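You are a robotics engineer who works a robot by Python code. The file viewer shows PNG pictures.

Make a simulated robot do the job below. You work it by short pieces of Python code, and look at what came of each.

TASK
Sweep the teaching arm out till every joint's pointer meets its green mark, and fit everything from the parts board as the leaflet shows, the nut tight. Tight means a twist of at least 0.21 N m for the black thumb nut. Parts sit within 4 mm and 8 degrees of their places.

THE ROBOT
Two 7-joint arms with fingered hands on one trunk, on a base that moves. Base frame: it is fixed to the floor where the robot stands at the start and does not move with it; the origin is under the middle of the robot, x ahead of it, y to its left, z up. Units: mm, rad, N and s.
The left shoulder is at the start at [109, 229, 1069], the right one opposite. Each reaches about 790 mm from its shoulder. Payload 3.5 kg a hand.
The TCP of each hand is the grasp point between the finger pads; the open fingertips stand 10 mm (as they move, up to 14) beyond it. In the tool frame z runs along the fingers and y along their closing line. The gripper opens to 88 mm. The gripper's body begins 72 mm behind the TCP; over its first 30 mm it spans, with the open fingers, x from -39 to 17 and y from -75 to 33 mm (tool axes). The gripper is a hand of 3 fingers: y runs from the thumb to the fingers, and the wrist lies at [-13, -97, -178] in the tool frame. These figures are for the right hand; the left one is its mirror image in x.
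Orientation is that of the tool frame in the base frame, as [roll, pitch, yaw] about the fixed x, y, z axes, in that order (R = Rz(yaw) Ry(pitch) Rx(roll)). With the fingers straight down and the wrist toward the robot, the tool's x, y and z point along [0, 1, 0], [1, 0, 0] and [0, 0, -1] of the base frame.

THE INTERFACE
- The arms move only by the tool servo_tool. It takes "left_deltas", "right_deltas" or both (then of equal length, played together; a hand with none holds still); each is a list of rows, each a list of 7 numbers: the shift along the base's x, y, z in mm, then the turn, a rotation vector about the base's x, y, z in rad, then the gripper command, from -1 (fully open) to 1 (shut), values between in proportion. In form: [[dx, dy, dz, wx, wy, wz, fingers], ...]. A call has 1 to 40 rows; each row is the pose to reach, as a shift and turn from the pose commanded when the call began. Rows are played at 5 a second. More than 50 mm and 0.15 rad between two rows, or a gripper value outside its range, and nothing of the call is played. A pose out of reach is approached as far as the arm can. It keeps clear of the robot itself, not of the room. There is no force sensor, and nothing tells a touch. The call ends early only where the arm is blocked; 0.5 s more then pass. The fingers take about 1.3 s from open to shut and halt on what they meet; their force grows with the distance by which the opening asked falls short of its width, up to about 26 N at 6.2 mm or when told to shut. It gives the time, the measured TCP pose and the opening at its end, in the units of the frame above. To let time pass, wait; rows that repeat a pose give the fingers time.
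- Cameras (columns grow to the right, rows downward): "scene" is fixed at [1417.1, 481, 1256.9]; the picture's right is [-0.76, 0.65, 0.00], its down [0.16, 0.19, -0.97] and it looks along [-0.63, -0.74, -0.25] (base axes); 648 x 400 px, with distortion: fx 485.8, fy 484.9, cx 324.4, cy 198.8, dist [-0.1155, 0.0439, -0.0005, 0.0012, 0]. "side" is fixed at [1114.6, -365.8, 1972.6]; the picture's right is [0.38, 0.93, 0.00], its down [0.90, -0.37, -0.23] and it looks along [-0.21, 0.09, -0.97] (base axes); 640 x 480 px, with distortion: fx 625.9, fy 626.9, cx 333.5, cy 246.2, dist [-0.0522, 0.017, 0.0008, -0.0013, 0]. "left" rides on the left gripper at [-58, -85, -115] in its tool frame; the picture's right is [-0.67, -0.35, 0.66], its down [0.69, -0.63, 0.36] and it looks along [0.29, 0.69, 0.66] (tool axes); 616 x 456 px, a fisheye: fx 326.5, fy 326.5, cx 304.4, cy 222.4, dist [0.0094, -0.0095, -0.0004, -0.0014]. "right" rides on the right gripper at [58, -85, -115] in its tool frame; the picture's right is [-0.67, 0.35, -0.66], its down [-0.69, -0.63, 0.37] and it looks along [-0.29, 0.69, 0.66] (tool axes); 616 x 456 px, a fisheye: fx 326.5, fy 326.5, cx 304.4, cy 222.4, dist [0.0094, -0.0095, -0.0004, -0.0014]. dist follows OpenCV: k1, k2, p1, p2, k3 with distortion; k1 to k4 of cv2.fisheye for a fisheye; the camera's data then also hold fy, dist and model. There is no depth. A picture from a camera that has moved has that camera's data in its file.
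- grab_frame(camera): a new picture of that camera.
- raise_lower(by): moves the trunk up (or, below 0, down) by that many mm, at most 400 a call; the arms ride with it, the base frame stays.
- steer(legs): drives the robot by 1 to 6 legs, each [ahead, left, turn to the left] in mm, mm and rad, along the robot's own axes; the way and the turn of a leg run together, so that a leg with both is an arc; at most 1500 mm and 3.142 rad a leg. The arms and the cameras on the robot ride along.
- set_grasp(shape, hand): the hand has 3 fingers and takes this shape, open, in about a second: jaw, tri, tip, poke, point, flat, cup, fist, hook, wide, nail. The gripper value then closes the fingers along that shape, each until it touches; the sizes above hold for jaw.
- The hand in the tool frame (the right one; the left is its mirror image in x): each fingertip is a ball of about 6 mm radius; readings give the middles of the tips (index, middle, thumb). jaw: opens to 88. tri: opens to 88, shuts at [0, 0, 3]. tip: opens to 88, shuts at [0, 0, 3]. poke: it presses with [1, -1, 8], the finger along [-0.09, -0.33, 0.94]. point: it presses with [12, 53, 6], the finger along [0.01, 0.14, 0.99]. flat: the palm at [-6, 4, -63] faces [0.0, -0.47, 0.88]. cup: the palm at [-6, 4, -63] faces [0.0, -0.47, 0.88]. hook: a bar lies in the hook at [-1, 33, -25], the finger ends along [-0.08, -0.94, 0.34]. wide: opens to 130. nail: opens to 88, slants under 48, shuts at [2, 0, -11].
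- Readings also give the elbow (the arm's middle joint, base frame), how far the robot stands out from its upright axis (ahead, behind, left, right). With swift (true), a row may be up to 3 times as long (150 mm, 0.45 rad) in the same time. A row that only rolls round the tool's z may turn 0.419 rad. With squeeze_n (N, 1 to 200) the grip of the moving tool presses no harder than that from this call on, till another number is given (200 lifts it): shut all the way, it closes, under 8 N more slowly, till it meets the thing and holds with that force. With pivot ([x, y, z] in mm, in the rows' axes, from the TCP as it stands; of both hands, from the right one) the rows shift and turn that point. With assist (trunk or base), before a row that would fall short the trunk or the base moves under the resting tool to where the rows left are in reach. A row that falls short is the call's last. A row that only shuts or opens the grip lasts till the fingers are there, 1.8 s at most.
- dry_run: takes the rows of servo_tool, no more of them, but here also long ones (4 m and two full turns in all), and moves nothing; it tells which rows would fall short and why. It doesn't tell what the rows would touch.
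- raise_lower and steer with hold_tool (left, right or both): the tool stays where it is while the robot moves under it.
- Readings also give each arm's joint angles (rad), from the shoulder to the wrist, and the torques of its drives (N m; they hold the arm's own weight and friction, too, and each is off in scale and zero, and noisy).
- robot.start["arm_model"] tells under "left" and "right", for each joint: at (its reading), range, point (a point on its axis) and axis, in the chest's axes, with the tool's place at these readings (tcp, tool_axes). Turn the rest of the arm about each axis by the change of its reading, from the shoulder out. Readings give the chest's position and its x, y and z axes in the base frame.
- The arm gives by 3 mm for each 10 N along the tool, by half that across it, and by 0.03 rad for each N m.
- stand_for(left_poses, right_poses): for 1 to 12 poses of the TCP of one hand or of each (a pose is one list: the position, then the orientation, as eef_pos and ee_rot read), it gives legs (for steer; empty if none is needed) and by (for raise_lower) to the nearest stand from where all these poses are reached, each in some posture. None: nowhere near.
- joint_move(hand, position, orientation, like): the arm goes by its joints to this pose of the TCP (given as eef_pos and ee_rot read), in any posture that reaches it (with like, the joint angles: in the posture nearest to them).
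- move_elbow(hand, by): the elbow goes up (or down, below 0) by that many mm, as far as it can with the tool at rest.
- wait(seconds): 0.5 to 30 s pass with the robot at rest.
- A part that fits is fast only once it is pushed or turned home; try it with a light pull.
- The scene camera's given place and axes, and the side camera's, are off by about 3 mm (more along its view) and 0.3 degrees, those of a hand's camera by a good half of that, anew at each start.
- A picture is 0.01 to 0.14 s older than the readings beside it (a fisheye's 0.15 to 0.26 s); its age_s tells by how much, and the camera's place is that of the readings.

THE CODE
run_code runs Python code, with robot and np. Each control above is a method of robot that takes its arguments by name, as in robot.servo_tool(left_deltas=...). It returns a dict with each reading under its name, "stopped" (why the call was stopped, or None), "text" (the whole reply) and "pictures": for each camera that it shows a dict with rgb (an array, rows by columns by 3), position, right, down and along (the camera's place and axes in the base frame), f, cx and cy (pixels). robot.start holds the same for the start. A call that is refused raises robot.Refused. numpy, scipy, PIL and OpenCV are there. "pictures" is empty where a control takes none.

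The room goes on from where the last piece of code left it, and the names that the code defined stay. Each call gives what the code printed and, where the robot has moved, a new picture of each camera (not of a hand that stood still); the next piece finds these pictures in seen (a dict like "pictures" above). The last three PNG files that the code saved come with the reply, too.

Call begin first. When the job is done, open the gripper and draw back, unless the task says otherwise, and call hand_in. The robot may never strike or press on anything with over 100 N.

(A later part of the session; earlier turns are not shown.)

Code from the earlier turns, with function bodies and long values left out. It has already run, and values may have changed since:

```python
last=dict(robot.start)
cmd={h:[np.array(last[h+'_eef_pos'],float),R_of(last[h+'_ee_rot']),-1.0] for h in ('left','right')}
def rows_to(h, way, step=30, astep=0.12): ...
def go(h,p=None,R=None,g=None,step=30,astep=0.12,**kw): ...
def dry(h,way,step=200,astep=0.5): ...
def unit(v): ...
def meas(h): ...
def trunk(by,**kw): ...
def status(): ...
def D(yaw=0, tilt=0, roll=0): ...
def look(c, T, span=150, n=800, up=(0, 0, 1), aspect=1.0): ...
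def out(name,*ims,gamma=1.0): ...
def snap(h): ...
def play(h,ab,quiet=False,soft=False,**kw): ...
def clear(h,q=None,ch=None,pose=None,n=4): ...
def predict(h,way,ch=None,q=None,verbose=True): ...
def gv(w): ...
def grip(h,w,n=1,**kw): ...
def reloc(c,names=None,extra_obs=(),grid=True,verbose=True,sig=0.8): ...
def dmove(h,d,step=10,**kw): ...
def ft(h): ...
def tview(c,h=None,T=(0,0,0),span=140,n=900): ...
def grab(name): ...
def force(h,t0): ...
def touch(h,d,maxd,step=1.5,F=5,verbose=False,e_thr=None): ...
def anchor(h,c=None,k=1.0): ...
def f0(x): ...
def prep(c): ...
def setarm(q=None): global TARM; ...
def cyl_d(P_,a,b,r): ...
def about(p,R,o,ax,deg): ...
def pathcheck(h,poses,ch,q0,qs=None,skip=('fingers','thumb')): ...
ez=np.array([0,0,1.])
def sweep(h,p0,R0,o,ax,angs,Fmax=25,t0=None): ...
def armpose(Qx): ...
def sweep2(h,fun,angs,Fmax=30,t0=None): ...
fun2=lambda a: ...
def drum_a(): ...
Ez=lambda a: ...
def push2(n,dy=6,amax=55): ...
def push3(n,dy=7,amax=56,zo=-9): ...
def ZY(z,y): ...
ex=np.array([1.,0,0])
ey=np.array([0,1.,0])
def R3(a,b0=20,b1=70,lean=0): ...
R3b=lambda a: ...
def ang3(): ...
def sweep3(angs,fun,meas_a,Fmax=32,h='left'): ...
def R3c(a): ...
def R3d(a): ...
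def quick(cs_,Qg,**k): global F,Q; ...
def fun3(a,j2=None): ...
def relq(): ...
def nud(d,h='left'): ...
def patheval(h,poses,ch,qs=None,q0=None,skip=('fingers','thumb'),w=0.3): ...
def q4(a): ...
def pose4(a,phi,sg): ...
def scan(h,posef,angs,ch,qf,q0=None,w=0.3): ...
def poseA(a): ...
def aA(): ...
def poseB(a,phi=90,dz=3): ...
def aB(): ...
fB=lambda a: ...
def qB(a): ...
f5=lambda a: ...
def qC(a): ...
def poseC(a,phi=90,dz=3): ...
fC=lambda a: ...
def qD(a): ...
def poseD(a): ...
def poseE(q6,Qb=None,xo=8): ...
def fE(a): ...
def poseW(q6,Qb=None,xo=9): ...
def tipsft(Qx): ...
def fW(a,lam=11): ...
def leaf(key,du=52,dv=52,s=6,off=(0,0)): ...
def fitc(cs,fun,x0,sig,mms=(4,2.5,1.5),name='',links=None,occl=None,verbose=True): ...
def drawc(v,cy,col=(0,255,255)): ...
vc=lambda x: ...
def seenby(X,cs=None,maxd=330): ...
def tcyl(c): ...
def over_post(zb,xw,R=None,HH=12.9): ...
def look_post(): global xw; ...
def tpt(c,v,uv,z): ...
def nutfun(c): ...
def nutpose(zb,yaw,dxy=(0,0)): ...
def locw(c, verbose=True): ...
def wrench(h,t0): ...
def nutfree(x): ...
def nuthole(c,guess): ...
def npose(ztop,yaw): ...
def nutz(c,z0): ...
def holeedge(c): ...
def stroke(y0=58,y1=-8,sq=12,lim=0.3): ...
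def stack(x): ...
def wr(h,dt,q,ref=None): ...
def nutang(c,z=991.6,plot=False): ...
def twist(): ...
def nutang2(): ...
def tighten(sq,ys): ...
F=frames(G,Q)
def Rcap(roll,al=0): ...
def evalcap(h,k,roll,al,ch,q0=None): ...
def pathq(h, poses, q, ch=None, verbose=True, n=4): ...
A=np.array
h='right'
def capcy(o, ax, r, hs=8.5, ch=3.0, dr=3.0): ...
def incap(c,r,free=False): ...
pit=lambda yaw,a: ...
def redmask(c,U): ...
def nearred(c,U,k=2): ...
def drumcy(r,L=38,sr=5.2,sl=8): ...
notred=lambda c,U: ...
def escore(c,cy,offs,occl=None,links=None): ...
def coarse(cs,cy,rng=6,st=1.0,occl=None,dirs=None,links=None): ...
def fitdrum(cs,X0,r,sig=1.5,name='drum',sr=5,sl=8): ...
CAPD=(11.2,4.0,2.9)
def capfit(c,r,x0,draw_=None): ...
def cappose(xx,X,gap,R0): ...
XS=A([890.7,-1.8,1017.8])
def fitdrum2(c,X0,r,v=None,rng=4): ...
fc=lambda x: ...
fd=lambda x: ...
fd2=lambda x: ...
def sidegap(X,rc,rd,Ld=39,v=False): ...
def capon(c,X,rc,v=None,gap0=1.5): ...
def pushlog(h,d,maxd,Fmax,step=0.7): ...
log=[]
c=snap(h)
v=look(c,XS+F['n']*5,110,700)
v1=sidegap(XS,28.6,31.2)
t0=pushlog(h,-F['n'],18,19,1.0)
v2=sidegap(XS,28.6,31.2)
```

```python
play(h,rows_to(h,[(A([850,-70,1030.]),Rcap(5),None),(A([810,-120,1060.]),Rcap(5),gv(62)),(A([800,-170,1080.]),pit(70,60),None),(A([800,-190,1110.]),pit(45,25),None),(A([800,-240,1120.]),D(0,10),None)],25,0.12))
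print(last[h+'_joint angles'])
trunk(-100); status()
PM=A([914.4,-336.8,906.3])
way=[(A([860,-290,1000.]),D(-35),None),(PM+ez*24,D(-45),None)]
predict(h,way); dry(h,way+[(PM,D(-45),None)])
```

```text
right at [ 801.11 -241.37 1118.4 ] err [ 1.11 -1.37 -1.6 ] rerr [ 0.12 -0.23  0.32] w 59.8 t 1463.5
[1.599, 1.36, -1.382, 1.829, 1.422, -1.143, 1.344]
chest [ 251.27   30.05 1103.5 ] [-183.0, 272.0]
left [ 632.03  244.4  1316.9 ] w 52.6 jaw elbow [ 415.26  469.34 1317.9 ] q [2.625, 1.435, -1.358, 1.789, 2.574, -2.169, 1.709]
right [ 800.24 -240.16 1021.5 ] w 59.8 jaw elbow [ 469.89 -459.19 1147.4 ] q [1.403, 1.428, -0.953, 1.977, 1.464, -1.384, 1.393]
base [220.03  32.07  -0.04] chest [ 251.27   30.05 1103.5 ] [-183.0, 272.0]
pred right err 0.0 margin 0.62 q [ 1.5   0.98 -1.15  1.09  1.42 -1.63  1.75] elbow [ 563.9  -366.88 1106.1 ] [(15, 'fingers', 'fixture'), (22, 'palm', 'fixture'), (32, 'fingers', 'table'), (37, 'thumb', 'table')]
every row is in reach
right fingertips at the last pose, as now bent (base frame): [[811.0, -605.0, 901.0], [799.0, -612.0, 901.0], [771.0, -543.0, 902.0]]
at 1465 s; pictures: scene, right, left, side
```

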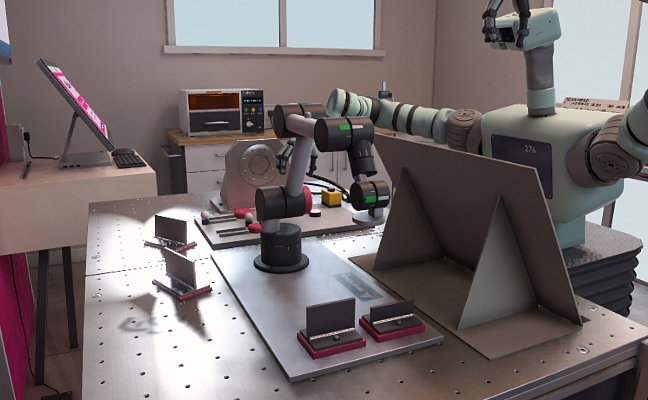

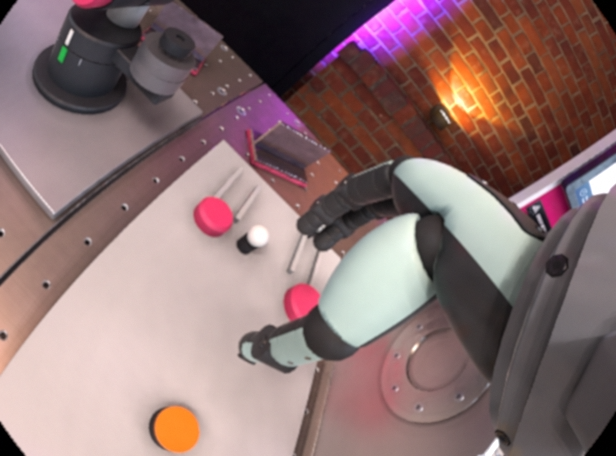

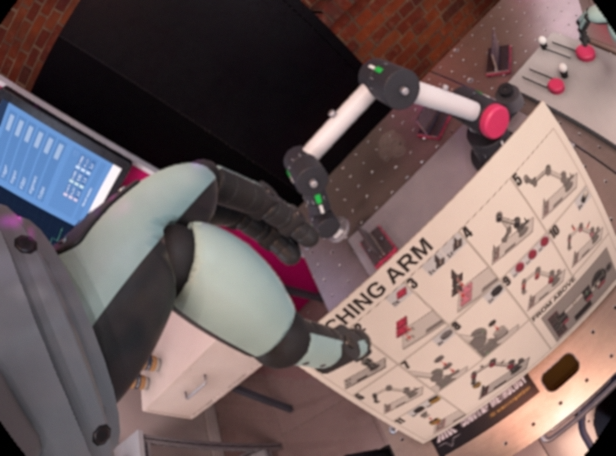

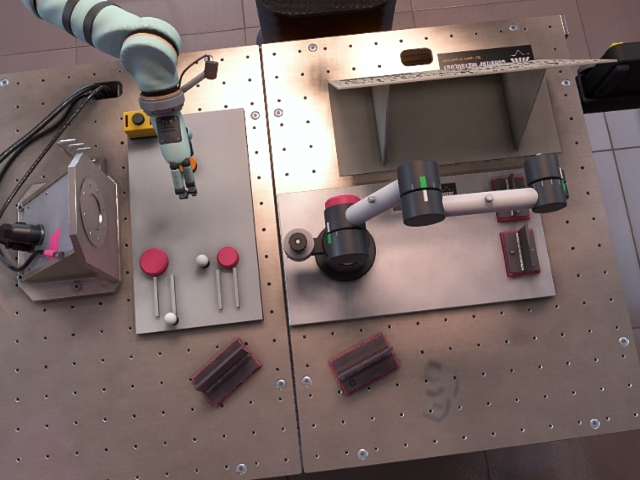

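```python
play(h,rows_to(h,way,20,0.1))
c=reloc(snap(h),names=[]); anchor(h,c)
capv=lambda r:(lambda x:capcy(A([x[0],x[1],x[2]]),-ez,r,*CAPD))
v=look(c,PM,110,800)
xm=fitc([c],lambda x:capcy(A([x[0],x[1],896.0]),-ez,x[2],*x[3:6]),[*PM[:2],24.2,*CAPD],[3,3,1,.5,1,1],mms=(3,2,1.2),name='capM',occl=nearred); drawc(v,capcy(A([xm[0],xm[1],896.]),-ez,*xm[2:6]))
print(clear(h))
out('a',v,look(grab('side'),PM+ez*30,260,800))
```

```text
right at [ 916.59 -336.58  928.6 ] err [ 2.19  0.22 -1.7 ] rerr [ 0.31  0.47 -0.06] w 59.8 t 1468.3
reloc n 2 [-0.47 -0.07  0.02] [-0.   -0.   -0.01] rms 0.11838732614234088 tcp [ 916.44 -337.39  928.47] tcp-cmd [ 2.04 -0.59 -1.83]
capM [ 915.09 -335.41   23.69   10.97    4.3     2.66] n [83] med px 0.13
[(15, 'fingers', 'fixture'), (23, 'palm', 'fixture'), (35, 'fingers', 'table'), (40, 'thumb', 'table')]
at 1469 s; pictures: scene, right, side, a.png
```

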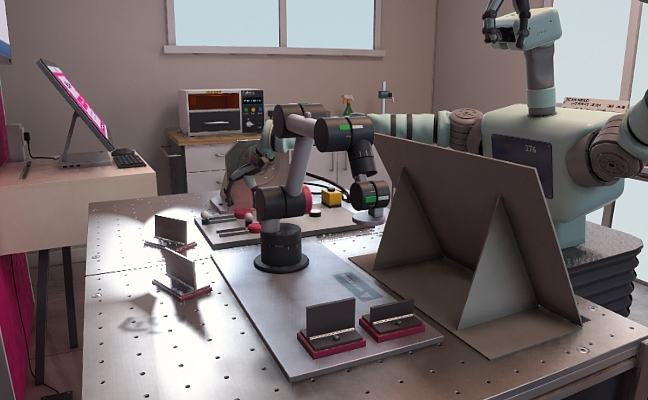

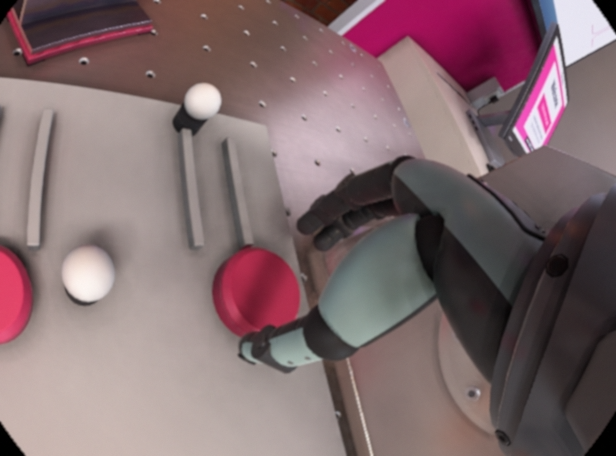

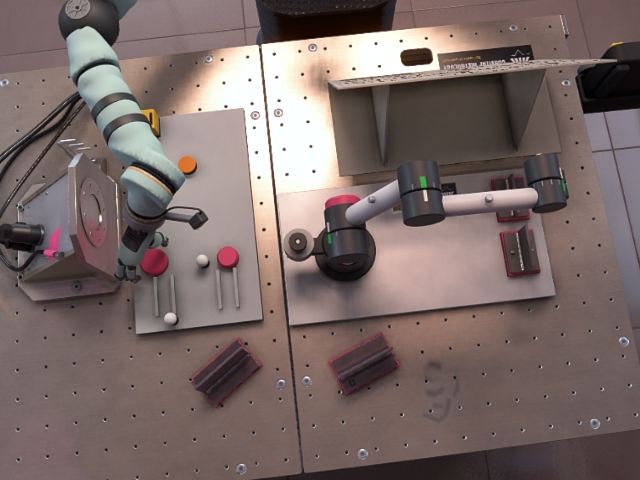

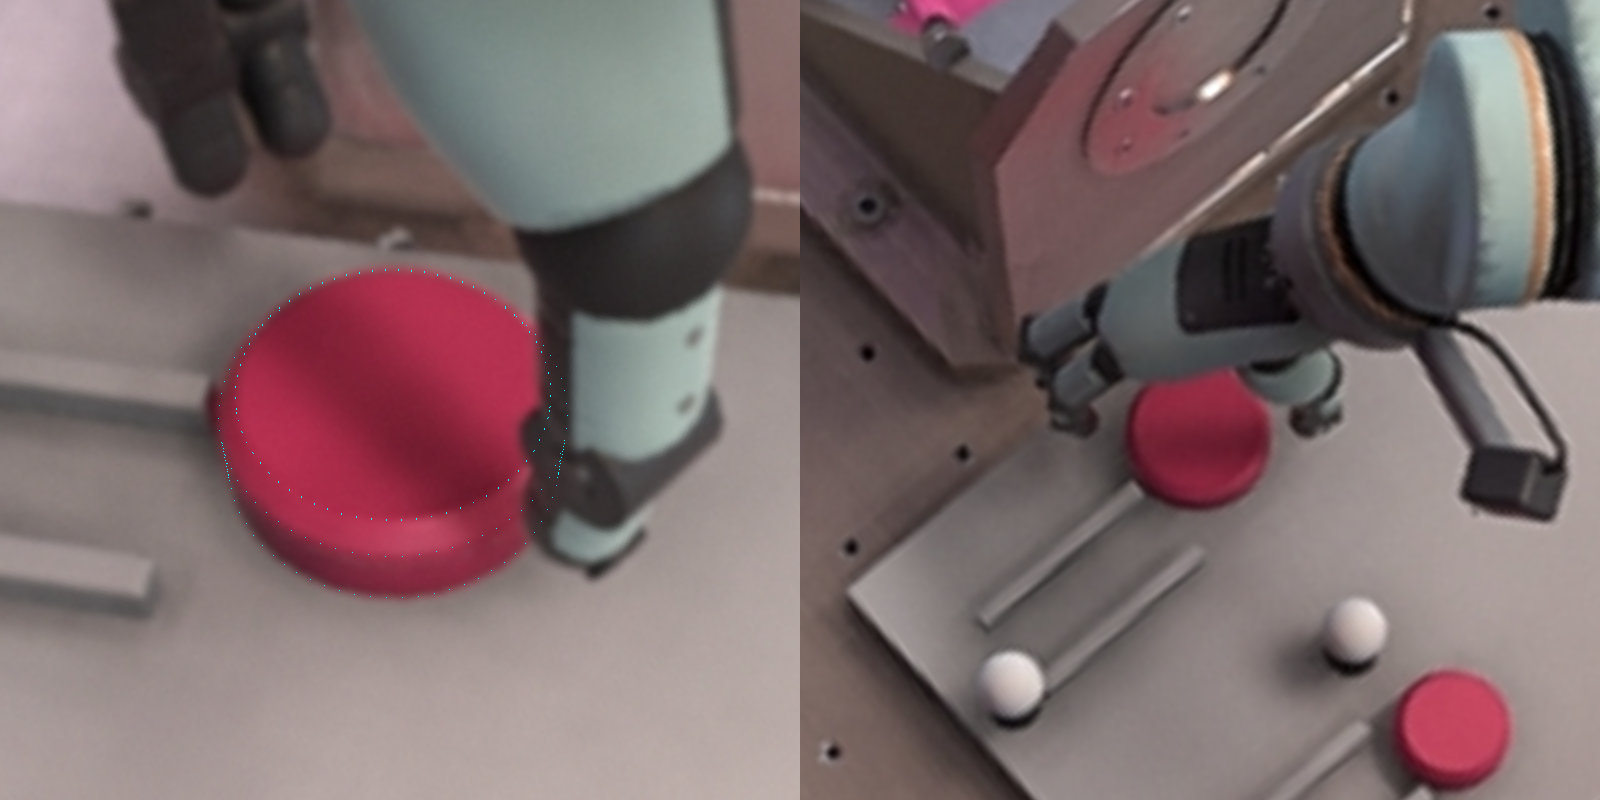

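```python
tg=A([xm[0],xm[1],0])+2.0*D(-45)[:,0]
go(h,A([tg[0],tg[1],910.]),step=6)
touch(h,-ez,8,step=1.0,F=3,verbose=True)
z0=meas(h)[0][2]
dmove(h,[0,0,3.2]); print('rise',meas(h)[0][2]-z0)
grip(h,0,2,squeeze_n=10); ft(h)
cb=snap(h)
dmove(h,[0,0,24],step=6); go(h,A([880,-300,985.]),step=20)
c=snap(h); ft(h); vs=[]
for cc in (cb,c):
    v=tview(cc,T=(0,0,3),span=80,n=700); XH=capfit(cc,23.7,[-2.5,0,9.5,0,0],v); vs.append(v)
out('a',*vs,gamma=0.7)
```

```text
right at [ 914.27 -333.92  907.9 ] err [-2.23  0.08 -2.1 ] rerr [-0.07 -0.12 -0.05] w 59.8 t 1470.1
touch [(1.0, 0.2, 1.4), (2.0, -0.4, 1.1), (3.0, 0.6, 1.7)] at [ 916.35 -334.26  906.6 ]
right at [ 915.33 -332.89  908.8 ] err [-1.17  1.11 -1.4 ] rerr [-0.03 -0.16 -0.05] w 59.8 t 1472.1
rise 2.199999999999932
right at [ 915.5  -332.74  911.2 ] err [-1.    1.26  1.  ] rerr [-0.07 -0.12 -0.05] w 41.3 t 1473.7
right tips [[4.9, 26.2, 3.4], [-8.6, 27.3, 2.9], [-0.1, -27.1, 2.3]] w 41.3 tq [14.03, 5.11, 4.85, 0.04, -0.11, -0.12, -0.11]
right at [ 915.59 -333.44  933.5 ] err [-0.91  0.56 -0.7 ] rerr [-0.07 -0.04 -0.11] w 40.1 t 1475.5
right at [ 879.9  -297.54  983.5 ] err [-0.1   2.46 -1.5 ] rerr [-0.07 -0.2  -0.11] w 40.3 t 1476.8
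right tips [[5.2, 25.3, 2.6], [-8.6, 27.3, 2.9], [-0.1, -27.9, 3.3]] w 40.3 tq [14.42, 5.31, 6.16, 0.09, -0.3, -0.18, -0.04]
in hand [-1.61 -4.21  9.52 -0.04 -0.03] n [46] med px 0.22
in hand [-2.65 -4.44  9.52 -0.16 -0.18] n [58] med px 0.35
at 1477 s; pictures: scene, right, side, a.png
```

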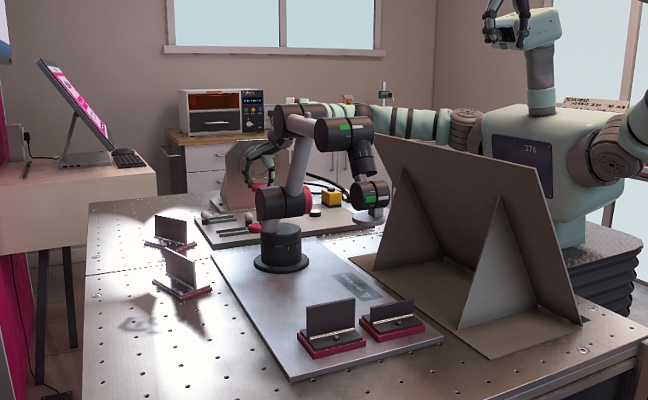

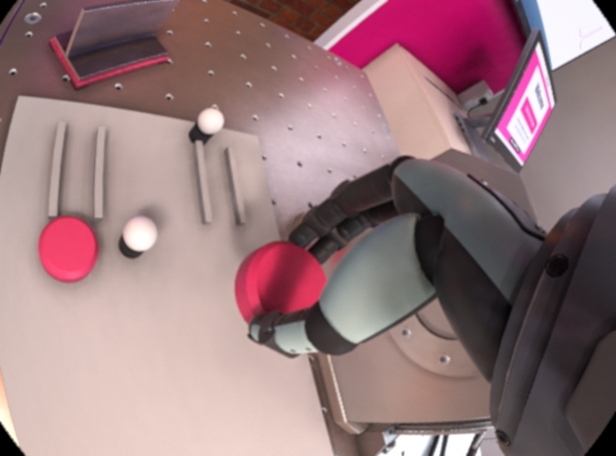

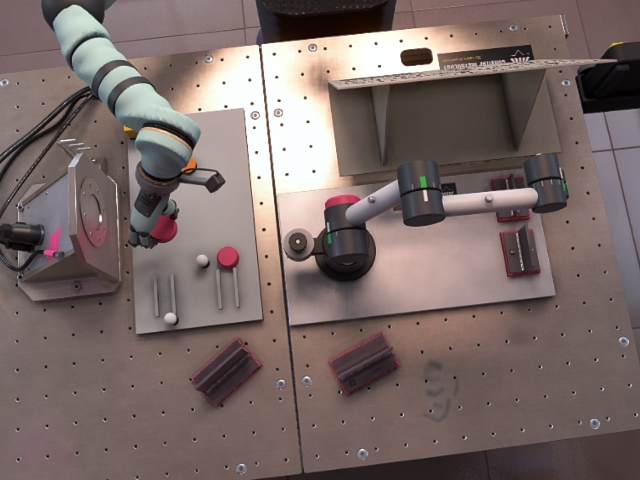

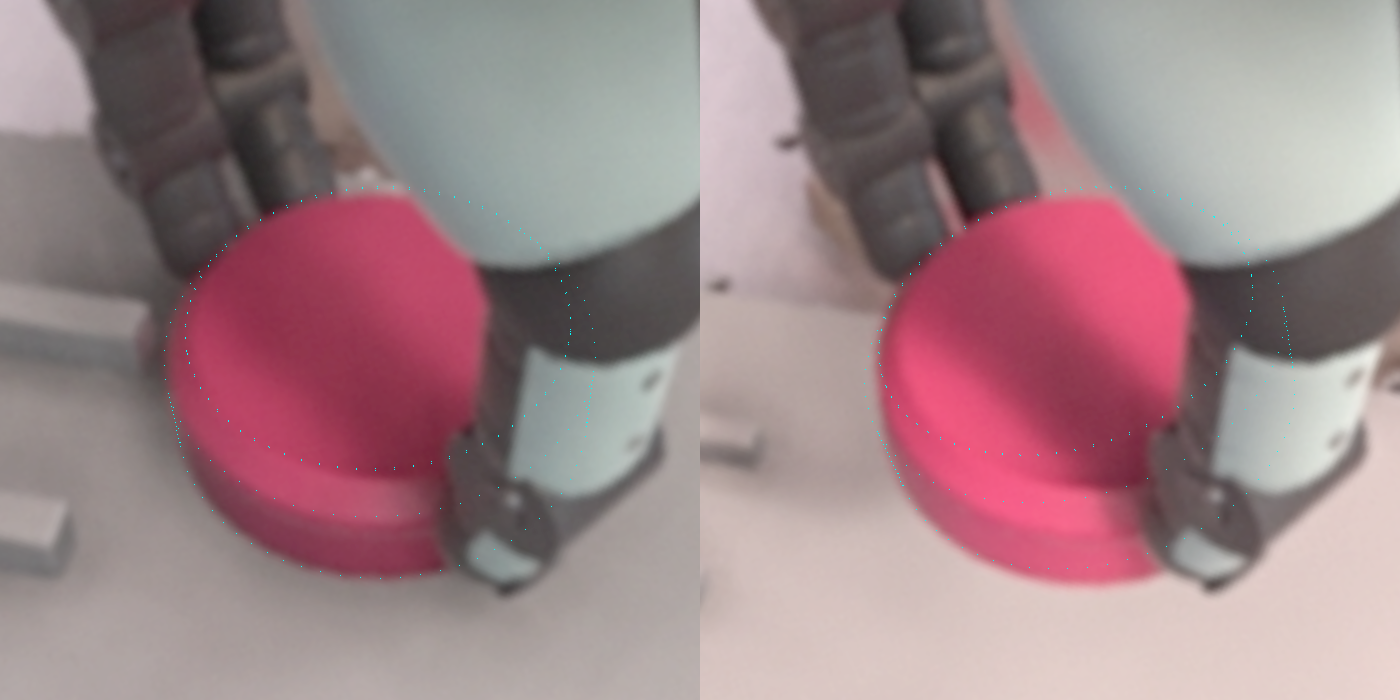

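```python
XH=capfit(c,23.7,[-3,0,14.5,0,0])
go(h,A([850,-290,930.]),step=15); go(h,A([850,-290,915.]),step=5)
t0=pushlog(h,-ez,8,4,1.0)
grip(h,60,2); dmove(h,[0,0,6])
c=snap(h); v=look(c,[850,-290,905],110,800)
x0=c['tool'][0]+c['tool'][1]@[-3,0,0]
xm=fitc([c],lambda x:capcy(A([x[0],x[1],896.0]),-ez,23.7,*CAPD),x0[:2],[3,3],mms=(3,2,1.2),name='capM',occl=nearred); drawc(v,capcy(A([xm[0],xm[1],896.]),-ez,23.7,*CAPD)); print(c['tool'][0],cmd[h][0])
out('a',v)
```

```text
in hand [-4.16 -0.55 14.54 -0.28 -0.07] n [61] med px 0.34
right at [ 848.68 -289.79  929.6 ] err [-1.32  0.21 -0.4 ] rerr [-0.07 -0.2  -0.11] w 40.3 t 1478.6
right at [ 849.62 -289.42  913.7 ] err [-0.38  0.58 -1.3 ] rerr [-0.07 -0.04 -0.11] w 40.3 t 1479.4
[(1.0, 0.6, -0.1), (2.0, 0.8, 2.7), (3.0, 1.0, 3.0), (4.0, 2.0, 1.3), (5.0, 3.4, 1.7), (6.0, 3.2, 1.8), (7.0, 5.0, 2.8)] at [ 849.88 -289.24  910.9 ]
right at [ 850.24 -290.49  907.2 ] err [ 0.24 -0.49 -0.8 ] rerr [-0.15  0.05 -0.11] w 60.8 t 1484.0
right at [ 849.57 -288.5   913.8 ] err [-0.43  1.5  -0.2 ] rerr [-0.07 -0.04 -0.11] w 60.8 t 1484.5
capM [ 846.04 -291.96] n [67] med px 0.19
[ 849.15 -289.27  913.94] [ 850. -290.  914.]
at 1485 s; pictures: scene, right, side, a.png
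```

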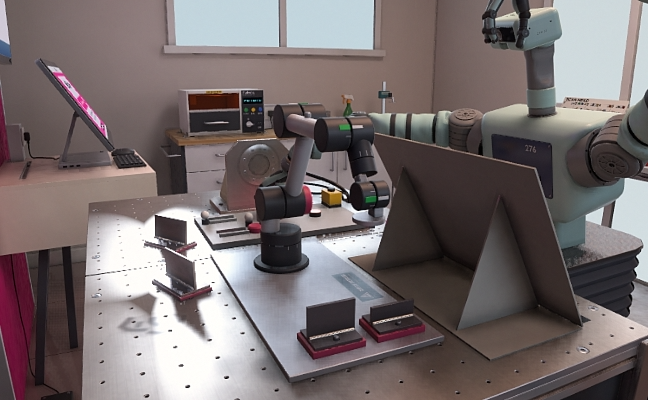

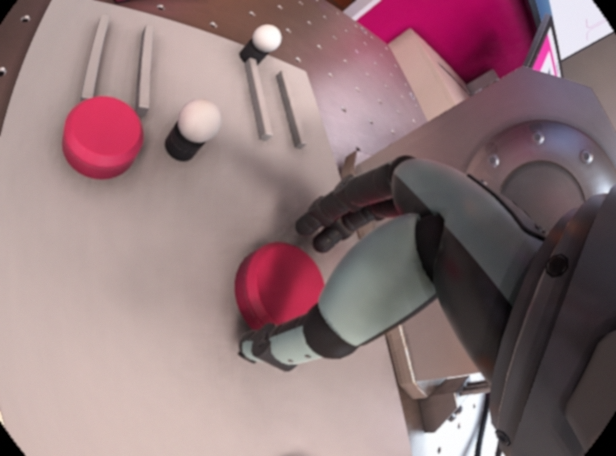

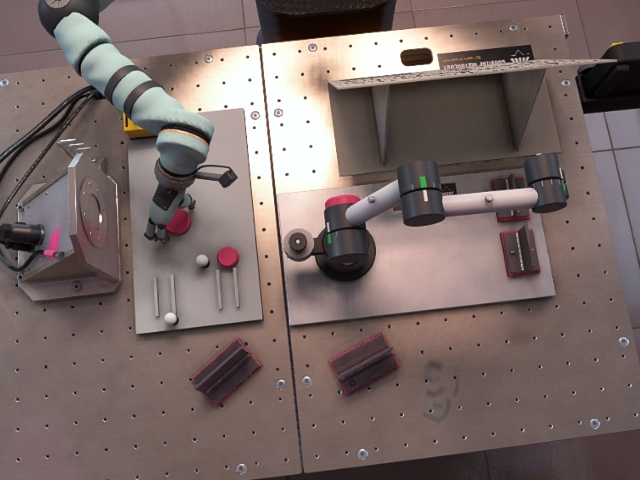

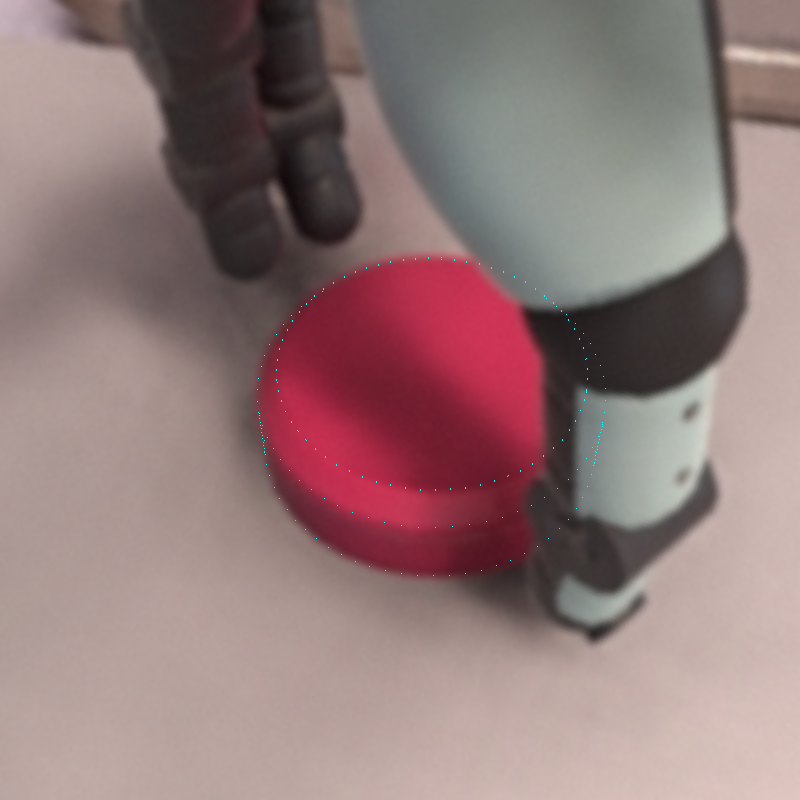

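```python
def settle(h,p,tol=0.6,n=4,axes=(0,1,2)):
    for i in range(n):
        e=p-meas(h)[0]; m=np.zeros(3); m[list(axes)]=1; e*=m
        if np.abs(e).max()<tol: break
        dmove(h,e*0.7,quiet=True)
    print('settled',meas(h)[0],'cmd',cmd[h][0])
tg=A([xm[0],xm[1],905.8])+2.5*D(-45)[:,0]
go(h,tg,step=4); settle(h,tg)
grip(h,0,2,squeeze_n=10); ft(h)
cb=snap(h)
dmove(h,[0,0,24],step=6); go(h,A([830,-270,985.]),step=20)
c=snap(h); ft(h); vs=[]
for cc in (cb,c):
    v=tview(cc,T=(0,0,3),span=80,n=700); XH=capfit(cc,23.7,[-2.5,0,cb['tool'][0][2]-896.3,0,0],v); vs.append(v)
out('a',*vs,gamma=0.7)
```

```text
right at [ 847.98 -289.89  905.8 ] err [ 0.18  0.31 -0.  ] rerr [-0.15  0.05 -0.11] w 60.8 t 1485.9
settled [ 847.98 -289.89  905.8 ] cmd [ 847.81 -290.19  905.8 ]
right at [ 848.08 -289.86  905.6 ] err [ 0.27  0.33 -0.2 ] rerr [-0.15  0.05 -0.11] w 40.7 t 1487.4
right tips [[5.4, 24.8, 3.1], [-9.5, 25.8, 3.0], [0.0, -27.5, 1.9]] w 40.7 tq [13.22, 5.78, 6.55, 0.18, -0.39, -0.21, 0.0]
right at [ 846.91 -289.78  929.1 ] err [-0.89  0.42 -0.7 ] rerr [-0.23 -0.03 -0.11] w 39.0 t 1489.0
right at [ 829.93 -269.55  984.1 ] err [-0.07  0.45 -0.9 ] rerr [-0.15  0.05 -0.11] w 38.8 t 1490.4
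right tips [[5.0, 23.7, 3.0], [-8.6, 25.2, 2.6], [0.0, -27.5, 1.9]] w 38.8 tq [12.94, 4.45, 6.23, -0.61, -0.34, -0.19, -0.03]
in hand [-2.67 -0.62  9.48  0.01  0.03] n [52] med px 0.21
in hand [-3.14 -0.73  9.49  0.01  0.02] n [54] med px 0.18
at 1491 s; pictures: scene, right, side, a.png
```

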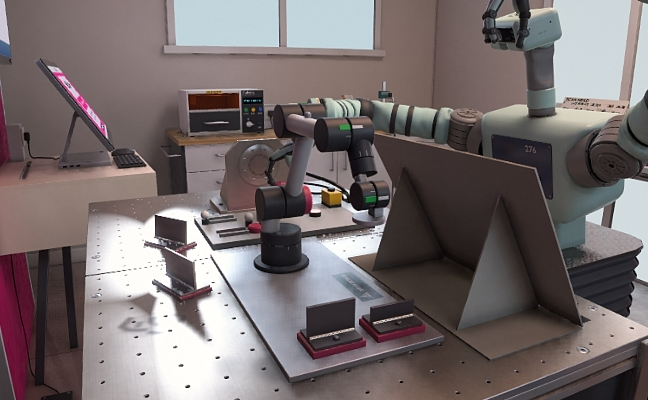

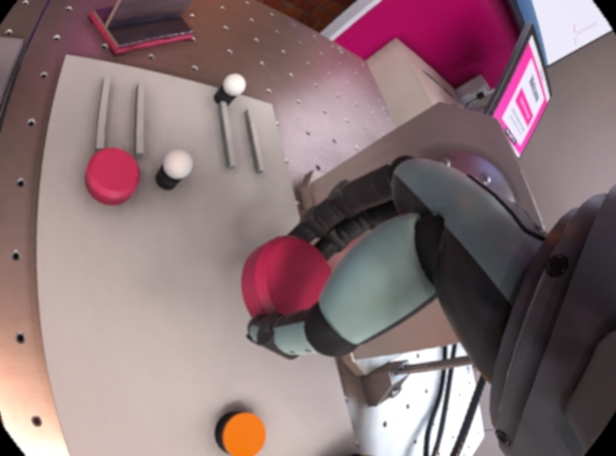

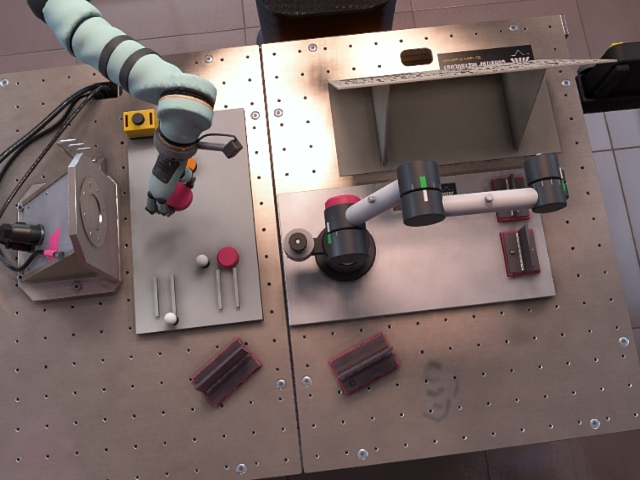

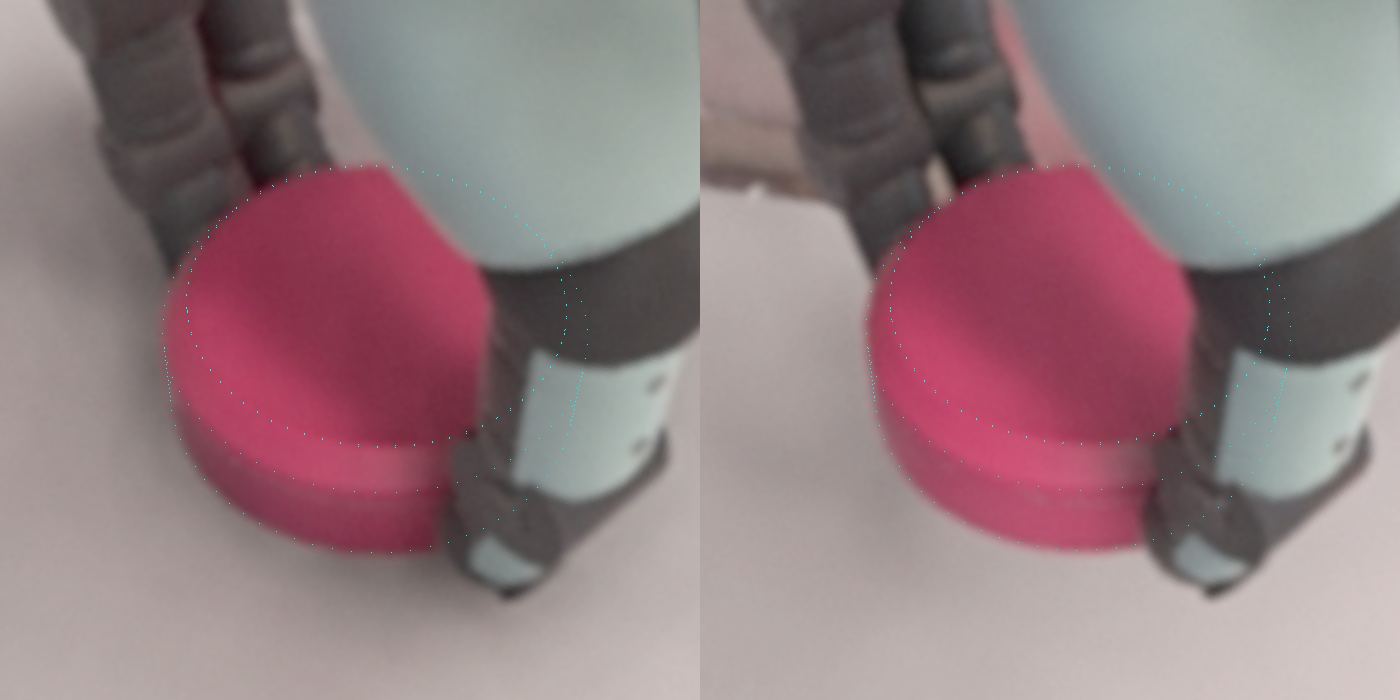

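```python
go(h,A([800,-240,1010.]),D(0,10))
trunk(145); status()
XE=F['E']+F['n']*39.8; print(XE)
q=pathq(h,[(A([800,-190,1160.]),pit(45,25)),(A([800,-170,1180.]),pit(70,60)),(A([810,-130,1210.]),Rcap(10))],last[h+'_joint angles'])
for roll in (50,60,70,80):
    print('roll',roll); pathq(h,[(A([830,-80,1225.]),Rcap(roll)),(A([850,60,1225.]),Rcap(roll)),(XE+F['n']*32,Rcap(roll)),(XE+F['n']*10,Rcap(roll))],q)
```

```text
right at [ 799.8  -240.08 1010.4 ] err [-0.2  -0.08  0.4 ] rerr [-0.29 -0.23 -0.02] w 39.0 t 1492.6
chest [ 207.05   31.29 1250.3 ] [-328.0, 127.0]
left [ 634.92  245.22 1459.  ] w 52.6 jaw elbow [ 384.82  459.01 1474.4 ] q [2.374, 1.353, -1.365, 1.695, 2.435, -2.021, 1.555]
right [ 800.71 -239.61 1153.3 ] w 39.7 jaw elbow [ 457.78 -436.74 1262.5 ] q [1.182, 1.208, -0.867, 1.787, 1.374, -1.401, 1.286]
base [219.93  32.05  -0.04] chest [ 207.05   31.29 1250.3 ] [-328.0, 127.0]
[ 891.84   95.58 1182.03]
   [ 800. -190. 1160.] err 0.0 m 0.7 [ 1.1  1.2 -0.8  1.8  1.5 -0.9  0.2] elb [ 448. -442. 1244.] [(166, 'thumb', 'fixture'), (168, 'fingers', 'fixture'), (170, 'fingers', 'leaflet')]
   [ 800. -170. 1180.] err 0.0 m 0.58 [ 0.9  1.2 -0.7  1.9  1.  -0.5 -0.3] elb [ 423. -456. 1216.] [(139, 'fingers', 'leaflet'), (143, 'palm', 'leaflet'), (187, 'cam', 'fixture')]
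   [ 810. -130. 1210.] err 0.0 m 0.54 [ 0.9  1.1 -0.8  2.   0.6 -0.5 -0.7] elb [ 445. -438. 1203.] [(99, 'palm', 'leaflet'), (103, 'fingers', 'leaflet'), (160, 'thumb', 'leaflet')]
roll 50
   [ 830.  -80. 1225.] err 0.0 m 0.55 [ 1.5  1.  -1.2  1.9  1.1 -0.9 -1. ] elb [ 505. -380. 1304.] [(67, 'palm', 'leaflet'), (80, 'fingers', 'leaflet'), (124, 'wrist', 'leaflet')]
   [ 850.   60. 1225.] err 0.0 m 0.68 [ 1.6  0.6 -1.3  1.5  1.  -1.1 -0.9] elb [ 560. -257. 1298.] [(26, 'fingers', 'tarm'), (45, 'palm', 'leaflet'), (58, 'thumb', 'tarm')]
   [ 860.   96. 1182.] err 0.0 m 0.86 [ 1.6  0.5 -1.3  1.4  0.9 -1.  -0.9] elb [ 566. -219. 1271.] [(16, 'fingers', 'tarm'), (21, 'thumb', 'tarm'), (28, 'palm', 'leaflet')]
   [ 882.   96. 1182.] err 0.0 m 0.83 [ 1.6  0.4 -1.3  1.3  0.9 -1.  -1. ] elb [ 566. -209. 1271.] [(-6, 'fingers', 'tarm'), (-1, 'thumb', 'tarm'), (37, 'palm', 'leaflet')]
roll 60
   [ 830.  -80. 1225.] err 0.0 m 0.55 [ 1.6  1.  -1.3  1.8  1.1 -1.1 -1.1] elb [ 511. -368. 1318.] [(67, 'palm', 'leaflet'), (81, 'fingers', 'leaflet'), (122, 'wrist', 'leaflet')]
   [ 850.   60. 1225.] err 0.0 m 0.7 [ 1.7  0.6 -1.3  1.5  1.1 -1.2 -1. ] elb [ 560. -242. 1314.] [(26, 'fingers', 'tarm'), (43, 'palm', 'leaflet'), (58, 'thumb', 'tarm')]
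   [ 860.   96. 1182.] err 0.0 m 0.83 [ 1.6  0.4 -1.4  1.4  1.  -1.1 -1. ] elb [ 566. -204. 1287.] [(16, 'fingers', 'tarm'), (21, 'thumb', 'tarm'), (27, 'palm', 'leaflet')]
   [ 882.   96. 1182.] err 0.0 m 0.8 [ 1.7  0.4 -1.4  1.2  1.  -1.1 -1.1] elb [ 566. -193. 1285.] [(-6, 'fingers', 'tarm'), (-1, 'thumb', 'tarm'), (37, 'palm', 'leaflet')]
roll 70
   [ 830.  -80. 1225.] err 0.0 m 0.55 [ 1.6  1.  -1.4  1.8  1.2 -1.2 -1.2] elb [ 517. -355. 1331.] [(69, 'palm', 'leaflet'), (83, 'fingers', 'leaflet'), (118, 'wrist', 'leaflet')]
   [ 850.   60. 1225.] err 0.0 m 0.72 [ 1.7  0.5 -1.4  1.5  1.2 -1.3 -1.1] elb [ 560. -226. 1326.] [(26, 'fingers', 'tarm'), (42, 'palm', 'leaflet'), (58, 'thumb', 'tarm')]
   [ 860.   96. 1182.] err 0.0 m 0.79 [ 1.7  0.4 -1.4  1.3  1.1 -1.2 -1.1] elb [ 564. -187. 1299.] [(16, 'fingers', 'tarm'), (21, 'thumb', 'tarm'), (26, 'palm', 'leaflet')]
   [ 882.   96. 1182.] err 0.0 m 0.75 [ 1.7  0.4 -1.4  1.2  1.1 -1.2 -1.2] elb [ 564. -176. 1295.] [(-6, 'fingers', 'tarm'), (-1, 'thumb', 'tarm'), (36, 'palm', 'leaflet')]
roll 80
   [ 830.  -80. 1225.] err 0.0 m 0.55 [ 1.7  0.9 -1.4  1.8  1.3 -1.3 -1.2] elb [ 523. -340. 1341.] [(71, 'palm', 'leaflet'), (85, 'fingers', 'leaflet'), (113, 'wrist', 'leaflet')]
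   [ 850.   60. 1225.] err 0.0 m 0.75 [ 1.8  0.5 -1.4  1.4  1.3 -1.4 -1.2] elb [ 559. -208. 1335.] [(26, 'fingers', 'tarm'), (41, 'palm', 'leaflet'), (57, 'thumb', 'tarm')]
   [ 860.   96. 1182.] err 0.0 m 0.74 [ 1.7  0.3 -1.4  1.2  1.2 -1.3 -1.2] elb [ 562. -168. 1307.] [(16, 'fingers', 'tarm'), (21, 'thumb', 'tarm'), (26, 'palm', 'leaflet')]
   [ 882.   96. 1182.] err 0.0 m 0.7 [ 1.7  0.3 -1.4  1.1  1.2 -1.3 -1.3] elb [ 561. -157. 1301.] [(-6, 'fingers', 'tarm'), (-1, 'thumb', 'tarm'), (35, 'palm', 'leaflet')]
at 1495 s; pictures: scene, right, left, side
```

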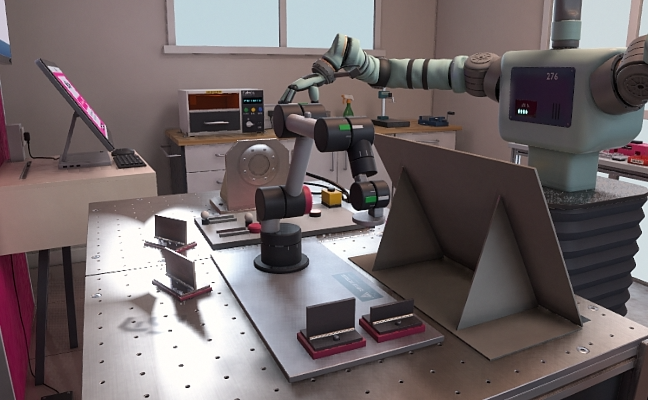

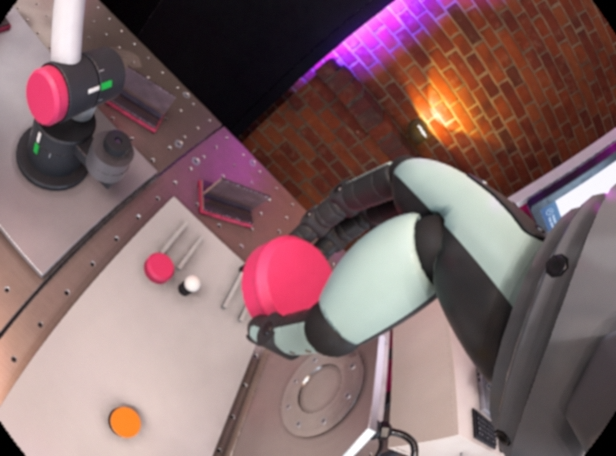

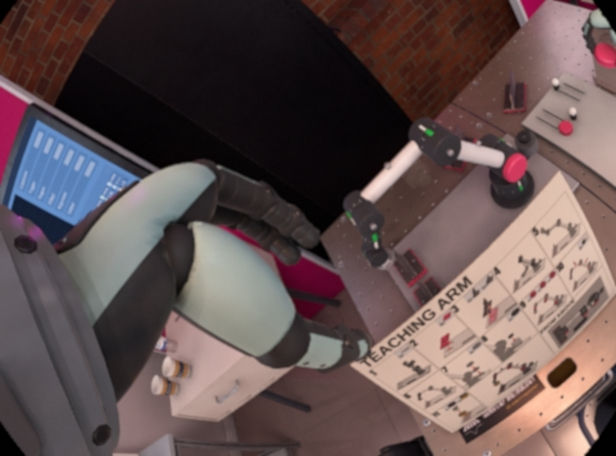

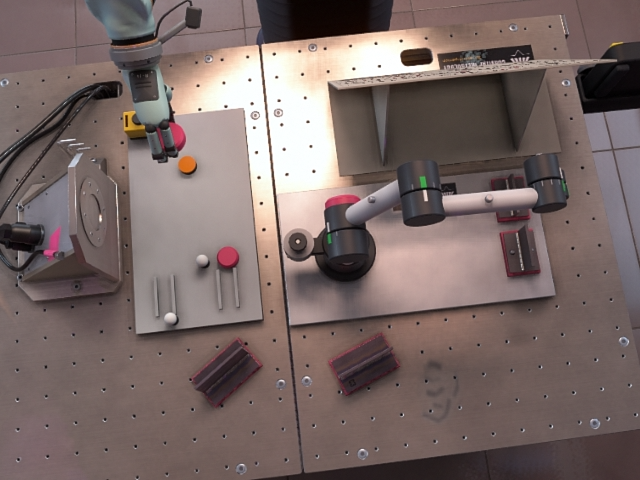

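```python
RL=70
way=[(A([800,-190,1160.]),pit(45,25),None),(A([800,-170,1180.]),pit(70,60),None),(A([810,-130,1210.]),Rcap(10),None),(A([830,-80,1225.]),Rcap(RL),None)]
dry(h,way+[(XE+F['n']*32,Rcap(RL),None)])
play(h,rows_to(h,way,25,0.1)); print(last[h+'_joint angles'],clear(h))
go(h,A([835,10,1200.]),Rcap(RL),step=20); c1=snap(h); print(clear(h))
go(h,A([845,100,1250.]),Rcap(RL),step=20); c2=snap(h); print(clear(h))
vs=[]
for cc in (c1,c2):
    xd=fitdrum([cc],XE,27.2,sig=1.0); d=unit(xd-cc['position']); print('on plane',xd+d*(XE[0]-xd[0])/d[0],'dir',d)
    v=look(cc,XE,90,620); drawc(v,drumcy(27.2,sr=5)(xd)); vs.append(v)
v=tview(c2,T=(0,0,3),span=80,n=620); XH=capfit(c2,23.7,XH,v); vs.append(v)
out('a',*vs,gamma=0.7)
```

```text
every row is in reach
right fingertips at the last pose, as now bent (base frame): [[856.0, -141.0, 1160.0], [860.0, -128.0, 1163.0], [851.0, -153.0, 1210.0]]
right at [ 829.23  -79.38 1226.8 ] err [-0.77  0.62  1.8 ] rerr [ 0.11  0.01 -0.22] w 39.6 t 1502.7
[1.648, 0.979, -1.346, 1.841, 1.215, -1.215, -1.15] [(68, 'palm', 'leaflet'), (81, 'fingers', 'leaflet'), (120, 'wrist', 'leaflet'), (131, 'thumb', 'leaflet')]
right at [ 834.79   11.   1200.9 ] err [-0.21  1.    0.9 ] rerr [ 0.11  0.01 -0.22] w 39.6 t 1504.9
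[(19, 'palm', 'leaflet'), (48, 'fingers', 'leaflet'), (60, 'fingers', 'tarm'), (72, 'wrist', 'leaflet')]
right at [ 845.62  100.8  1250.9 ] err [0.62 0.8  0.9 ] rerr [ 0.11  0.01 -0.22] w 38.8 t 1507.2
[(40, 'fingers', 'tarm'), (68, 'palm', 'leaflet'), (74, 'thumb', 'tarm'), (87, 'fingers', 'leaflet')]
drum [ 909.46  101.74 1183.77] n [35] med px 0.2
on plane [ 891.84   85.42 1191.23] dir [ 0.7   0.65 -0.3 ]
drum [ 889.59   94.23 1182.5 ] n [112] med px 0.22
on plane [ 891.84   95.31 1180.65] dir [ 0.72  0.35 -0.6 ]
in hand [-4.28 -0.    9.46  0.04  0.03] n [62] med px 0.2
at 1508 s; pictures: scene, right, side, a.png
```

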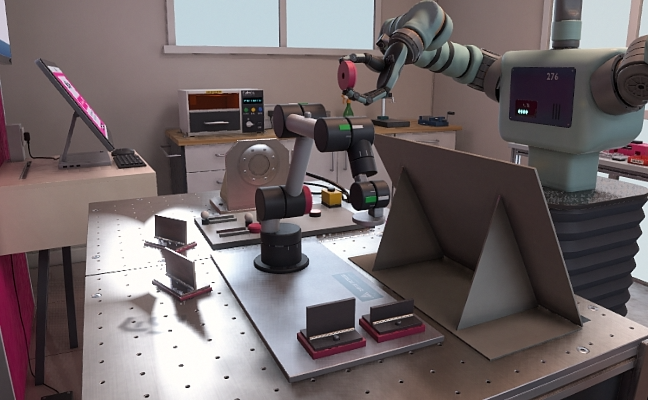

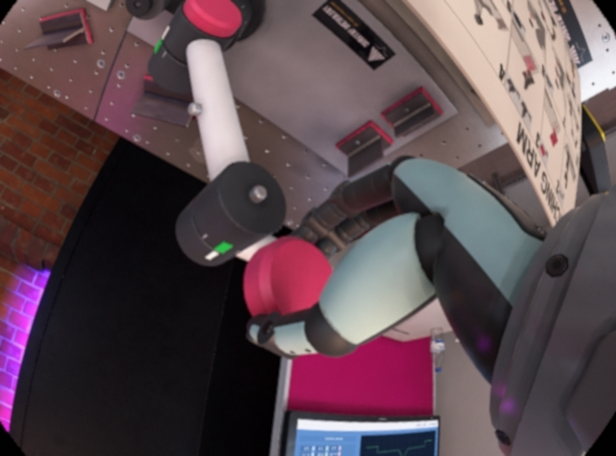

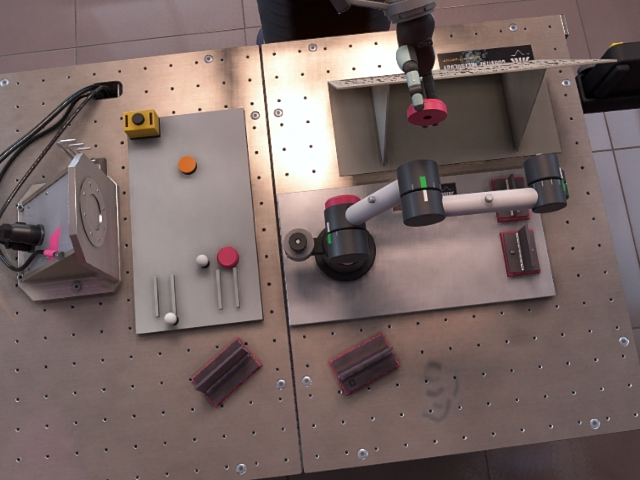

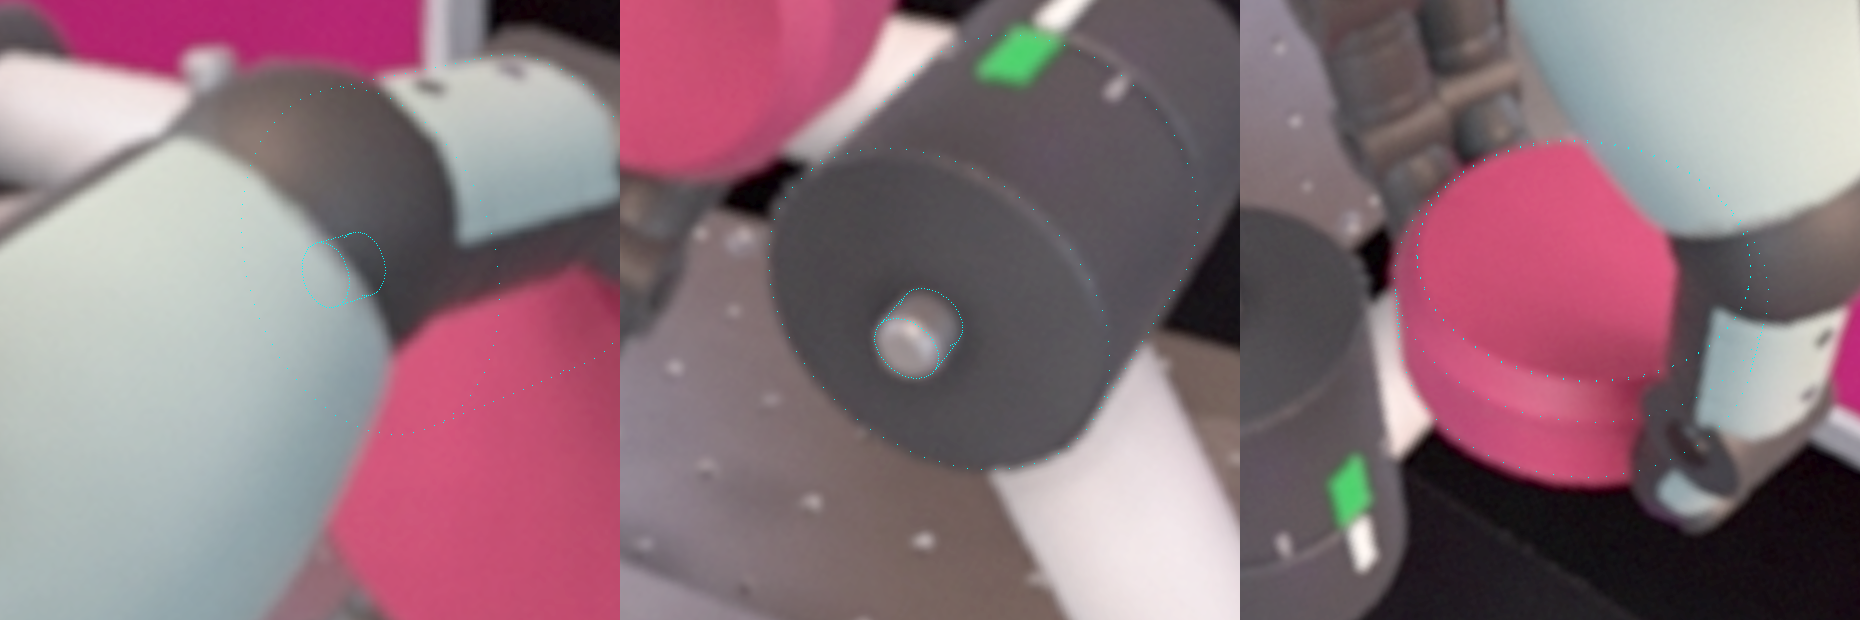

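```python
def drum2(o,r,La,Lb): return [(o,o-F['n']*(La-1),r),(o-F['n']*(La+1),o-F['n']*(La+Lb),r)]
def capalign(X,rc,rd,La,Lb,show=True):
    global XH
    c=snap(h); v=look(c,X+F['n']*2,120,900)
    XH=capfit(c,rc,XH,v); hole=c['tool'][0]+c['tool'][1]@XH[:3]; ax=c['tool'][1]@unit(A([XH[3],XH[4],1]))
    f=lambda x:drum2(A(x[:3]),x[3],La,Lb)
    xd=fitc([c],f,[*X,rd],[.7,1.5,1.5,.2],mms=(2.5,1.5,1),name='drum hand',occl=notred); drawc(v,f(xd),(0,255,0))
    d=unit((c['position']-X)[1:]); t1=A([-d[1],d[0]]); m1=(xd[1:3]-hole[1:])@t1
    sd=grab('side'); fc=lambda x:capcy(A([x[0],x[1],X[2]]),ax,rc,*CAPD)
    o=coarse([sd],fc(hole),5,0.5,dirs=[ex,ey]); xc=fitc([sd],fc,hole[:2]+o[:2],[2,2],mms=(2.5,2,2),name='cap side')
    fd=lambda x:drum2(A([x[0],x[1],X[2]]),rd,La,Lb)
    o=coarse([sd],fd(X),5,0.5,dirs=[ex,ey]); xs=fitc([sd],fd,X[:2]+o[:2],[2,2],mms=(2.5,2,2),name='drum side')
    v2=look(sd,X,120,900); drawc(v2,fc(xc)); drawc(v2,fd(xs),(0,255,0))
    d=unit((sd['position']-X)[1:]); t2=A([d[1],-d[0]]); m2=(xs[1]-xc[1])*t2[0]+(xs[0]-xc[0])*F['n'][1]*t2[0]
    off=np.linalg.solve(A([t1,t2]),[m1,m2]); print('hole',hole,'axis',ax,'gap side',xs[0]-xc[0],'hand-only',xd[:3]-hole,'m',m1,m2,t1,t2,'=> move y,z',off)
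    if show: out('a',v,v2,gamma=0.7)
    return off
anchor(h,c2); XE2=A([890.8,94.8,1181.5])
p,R=cappose(XH,XE2,18,Rcap(RL))
play(h,rows_to(h,[(p+[0,0,45],R,None),(p,R,None)],10,0.05)); print(clear(h))
off=capalign(XE2,23.7,27.4,39.8,34.7)
```

```text
right at [ 863.68   89.93 1179.7 ] err [ 0.2  -0.79  0.02] rerr [-0.12 -0.07  0.17] w 37.5 t 1509.8
[(15, 'fingers', 'tarm'), (21, 'thumb', 'tarm'), (26, 'palm', 'leaflet'), (42, 'wrist', 'leaflet')]
in hand [-3.08 -0.15  9.42  0.07  0.05] n [63] med px 0.19
drum hand [ 883.08   94.01 1182.36   28.04] n [73] med px 0.29
cap side [868.63  94.41] n [87] med px 0.29
drum side [890.66  96.09] n [104] med px 0.24
hole [ 872.37   93.35 1181.14] axis [ 1.   -0.02 -0.03] gap side 22.035110235328148 hand-only [10.71  0.66  1.22] m -1.3787436879044928 1.8000272874431 [-0.53 -0.85] [0.98 0.18] => move y,z [1.73 0.55]
at 1510 s; pictures: scene, right, side, a.png
```

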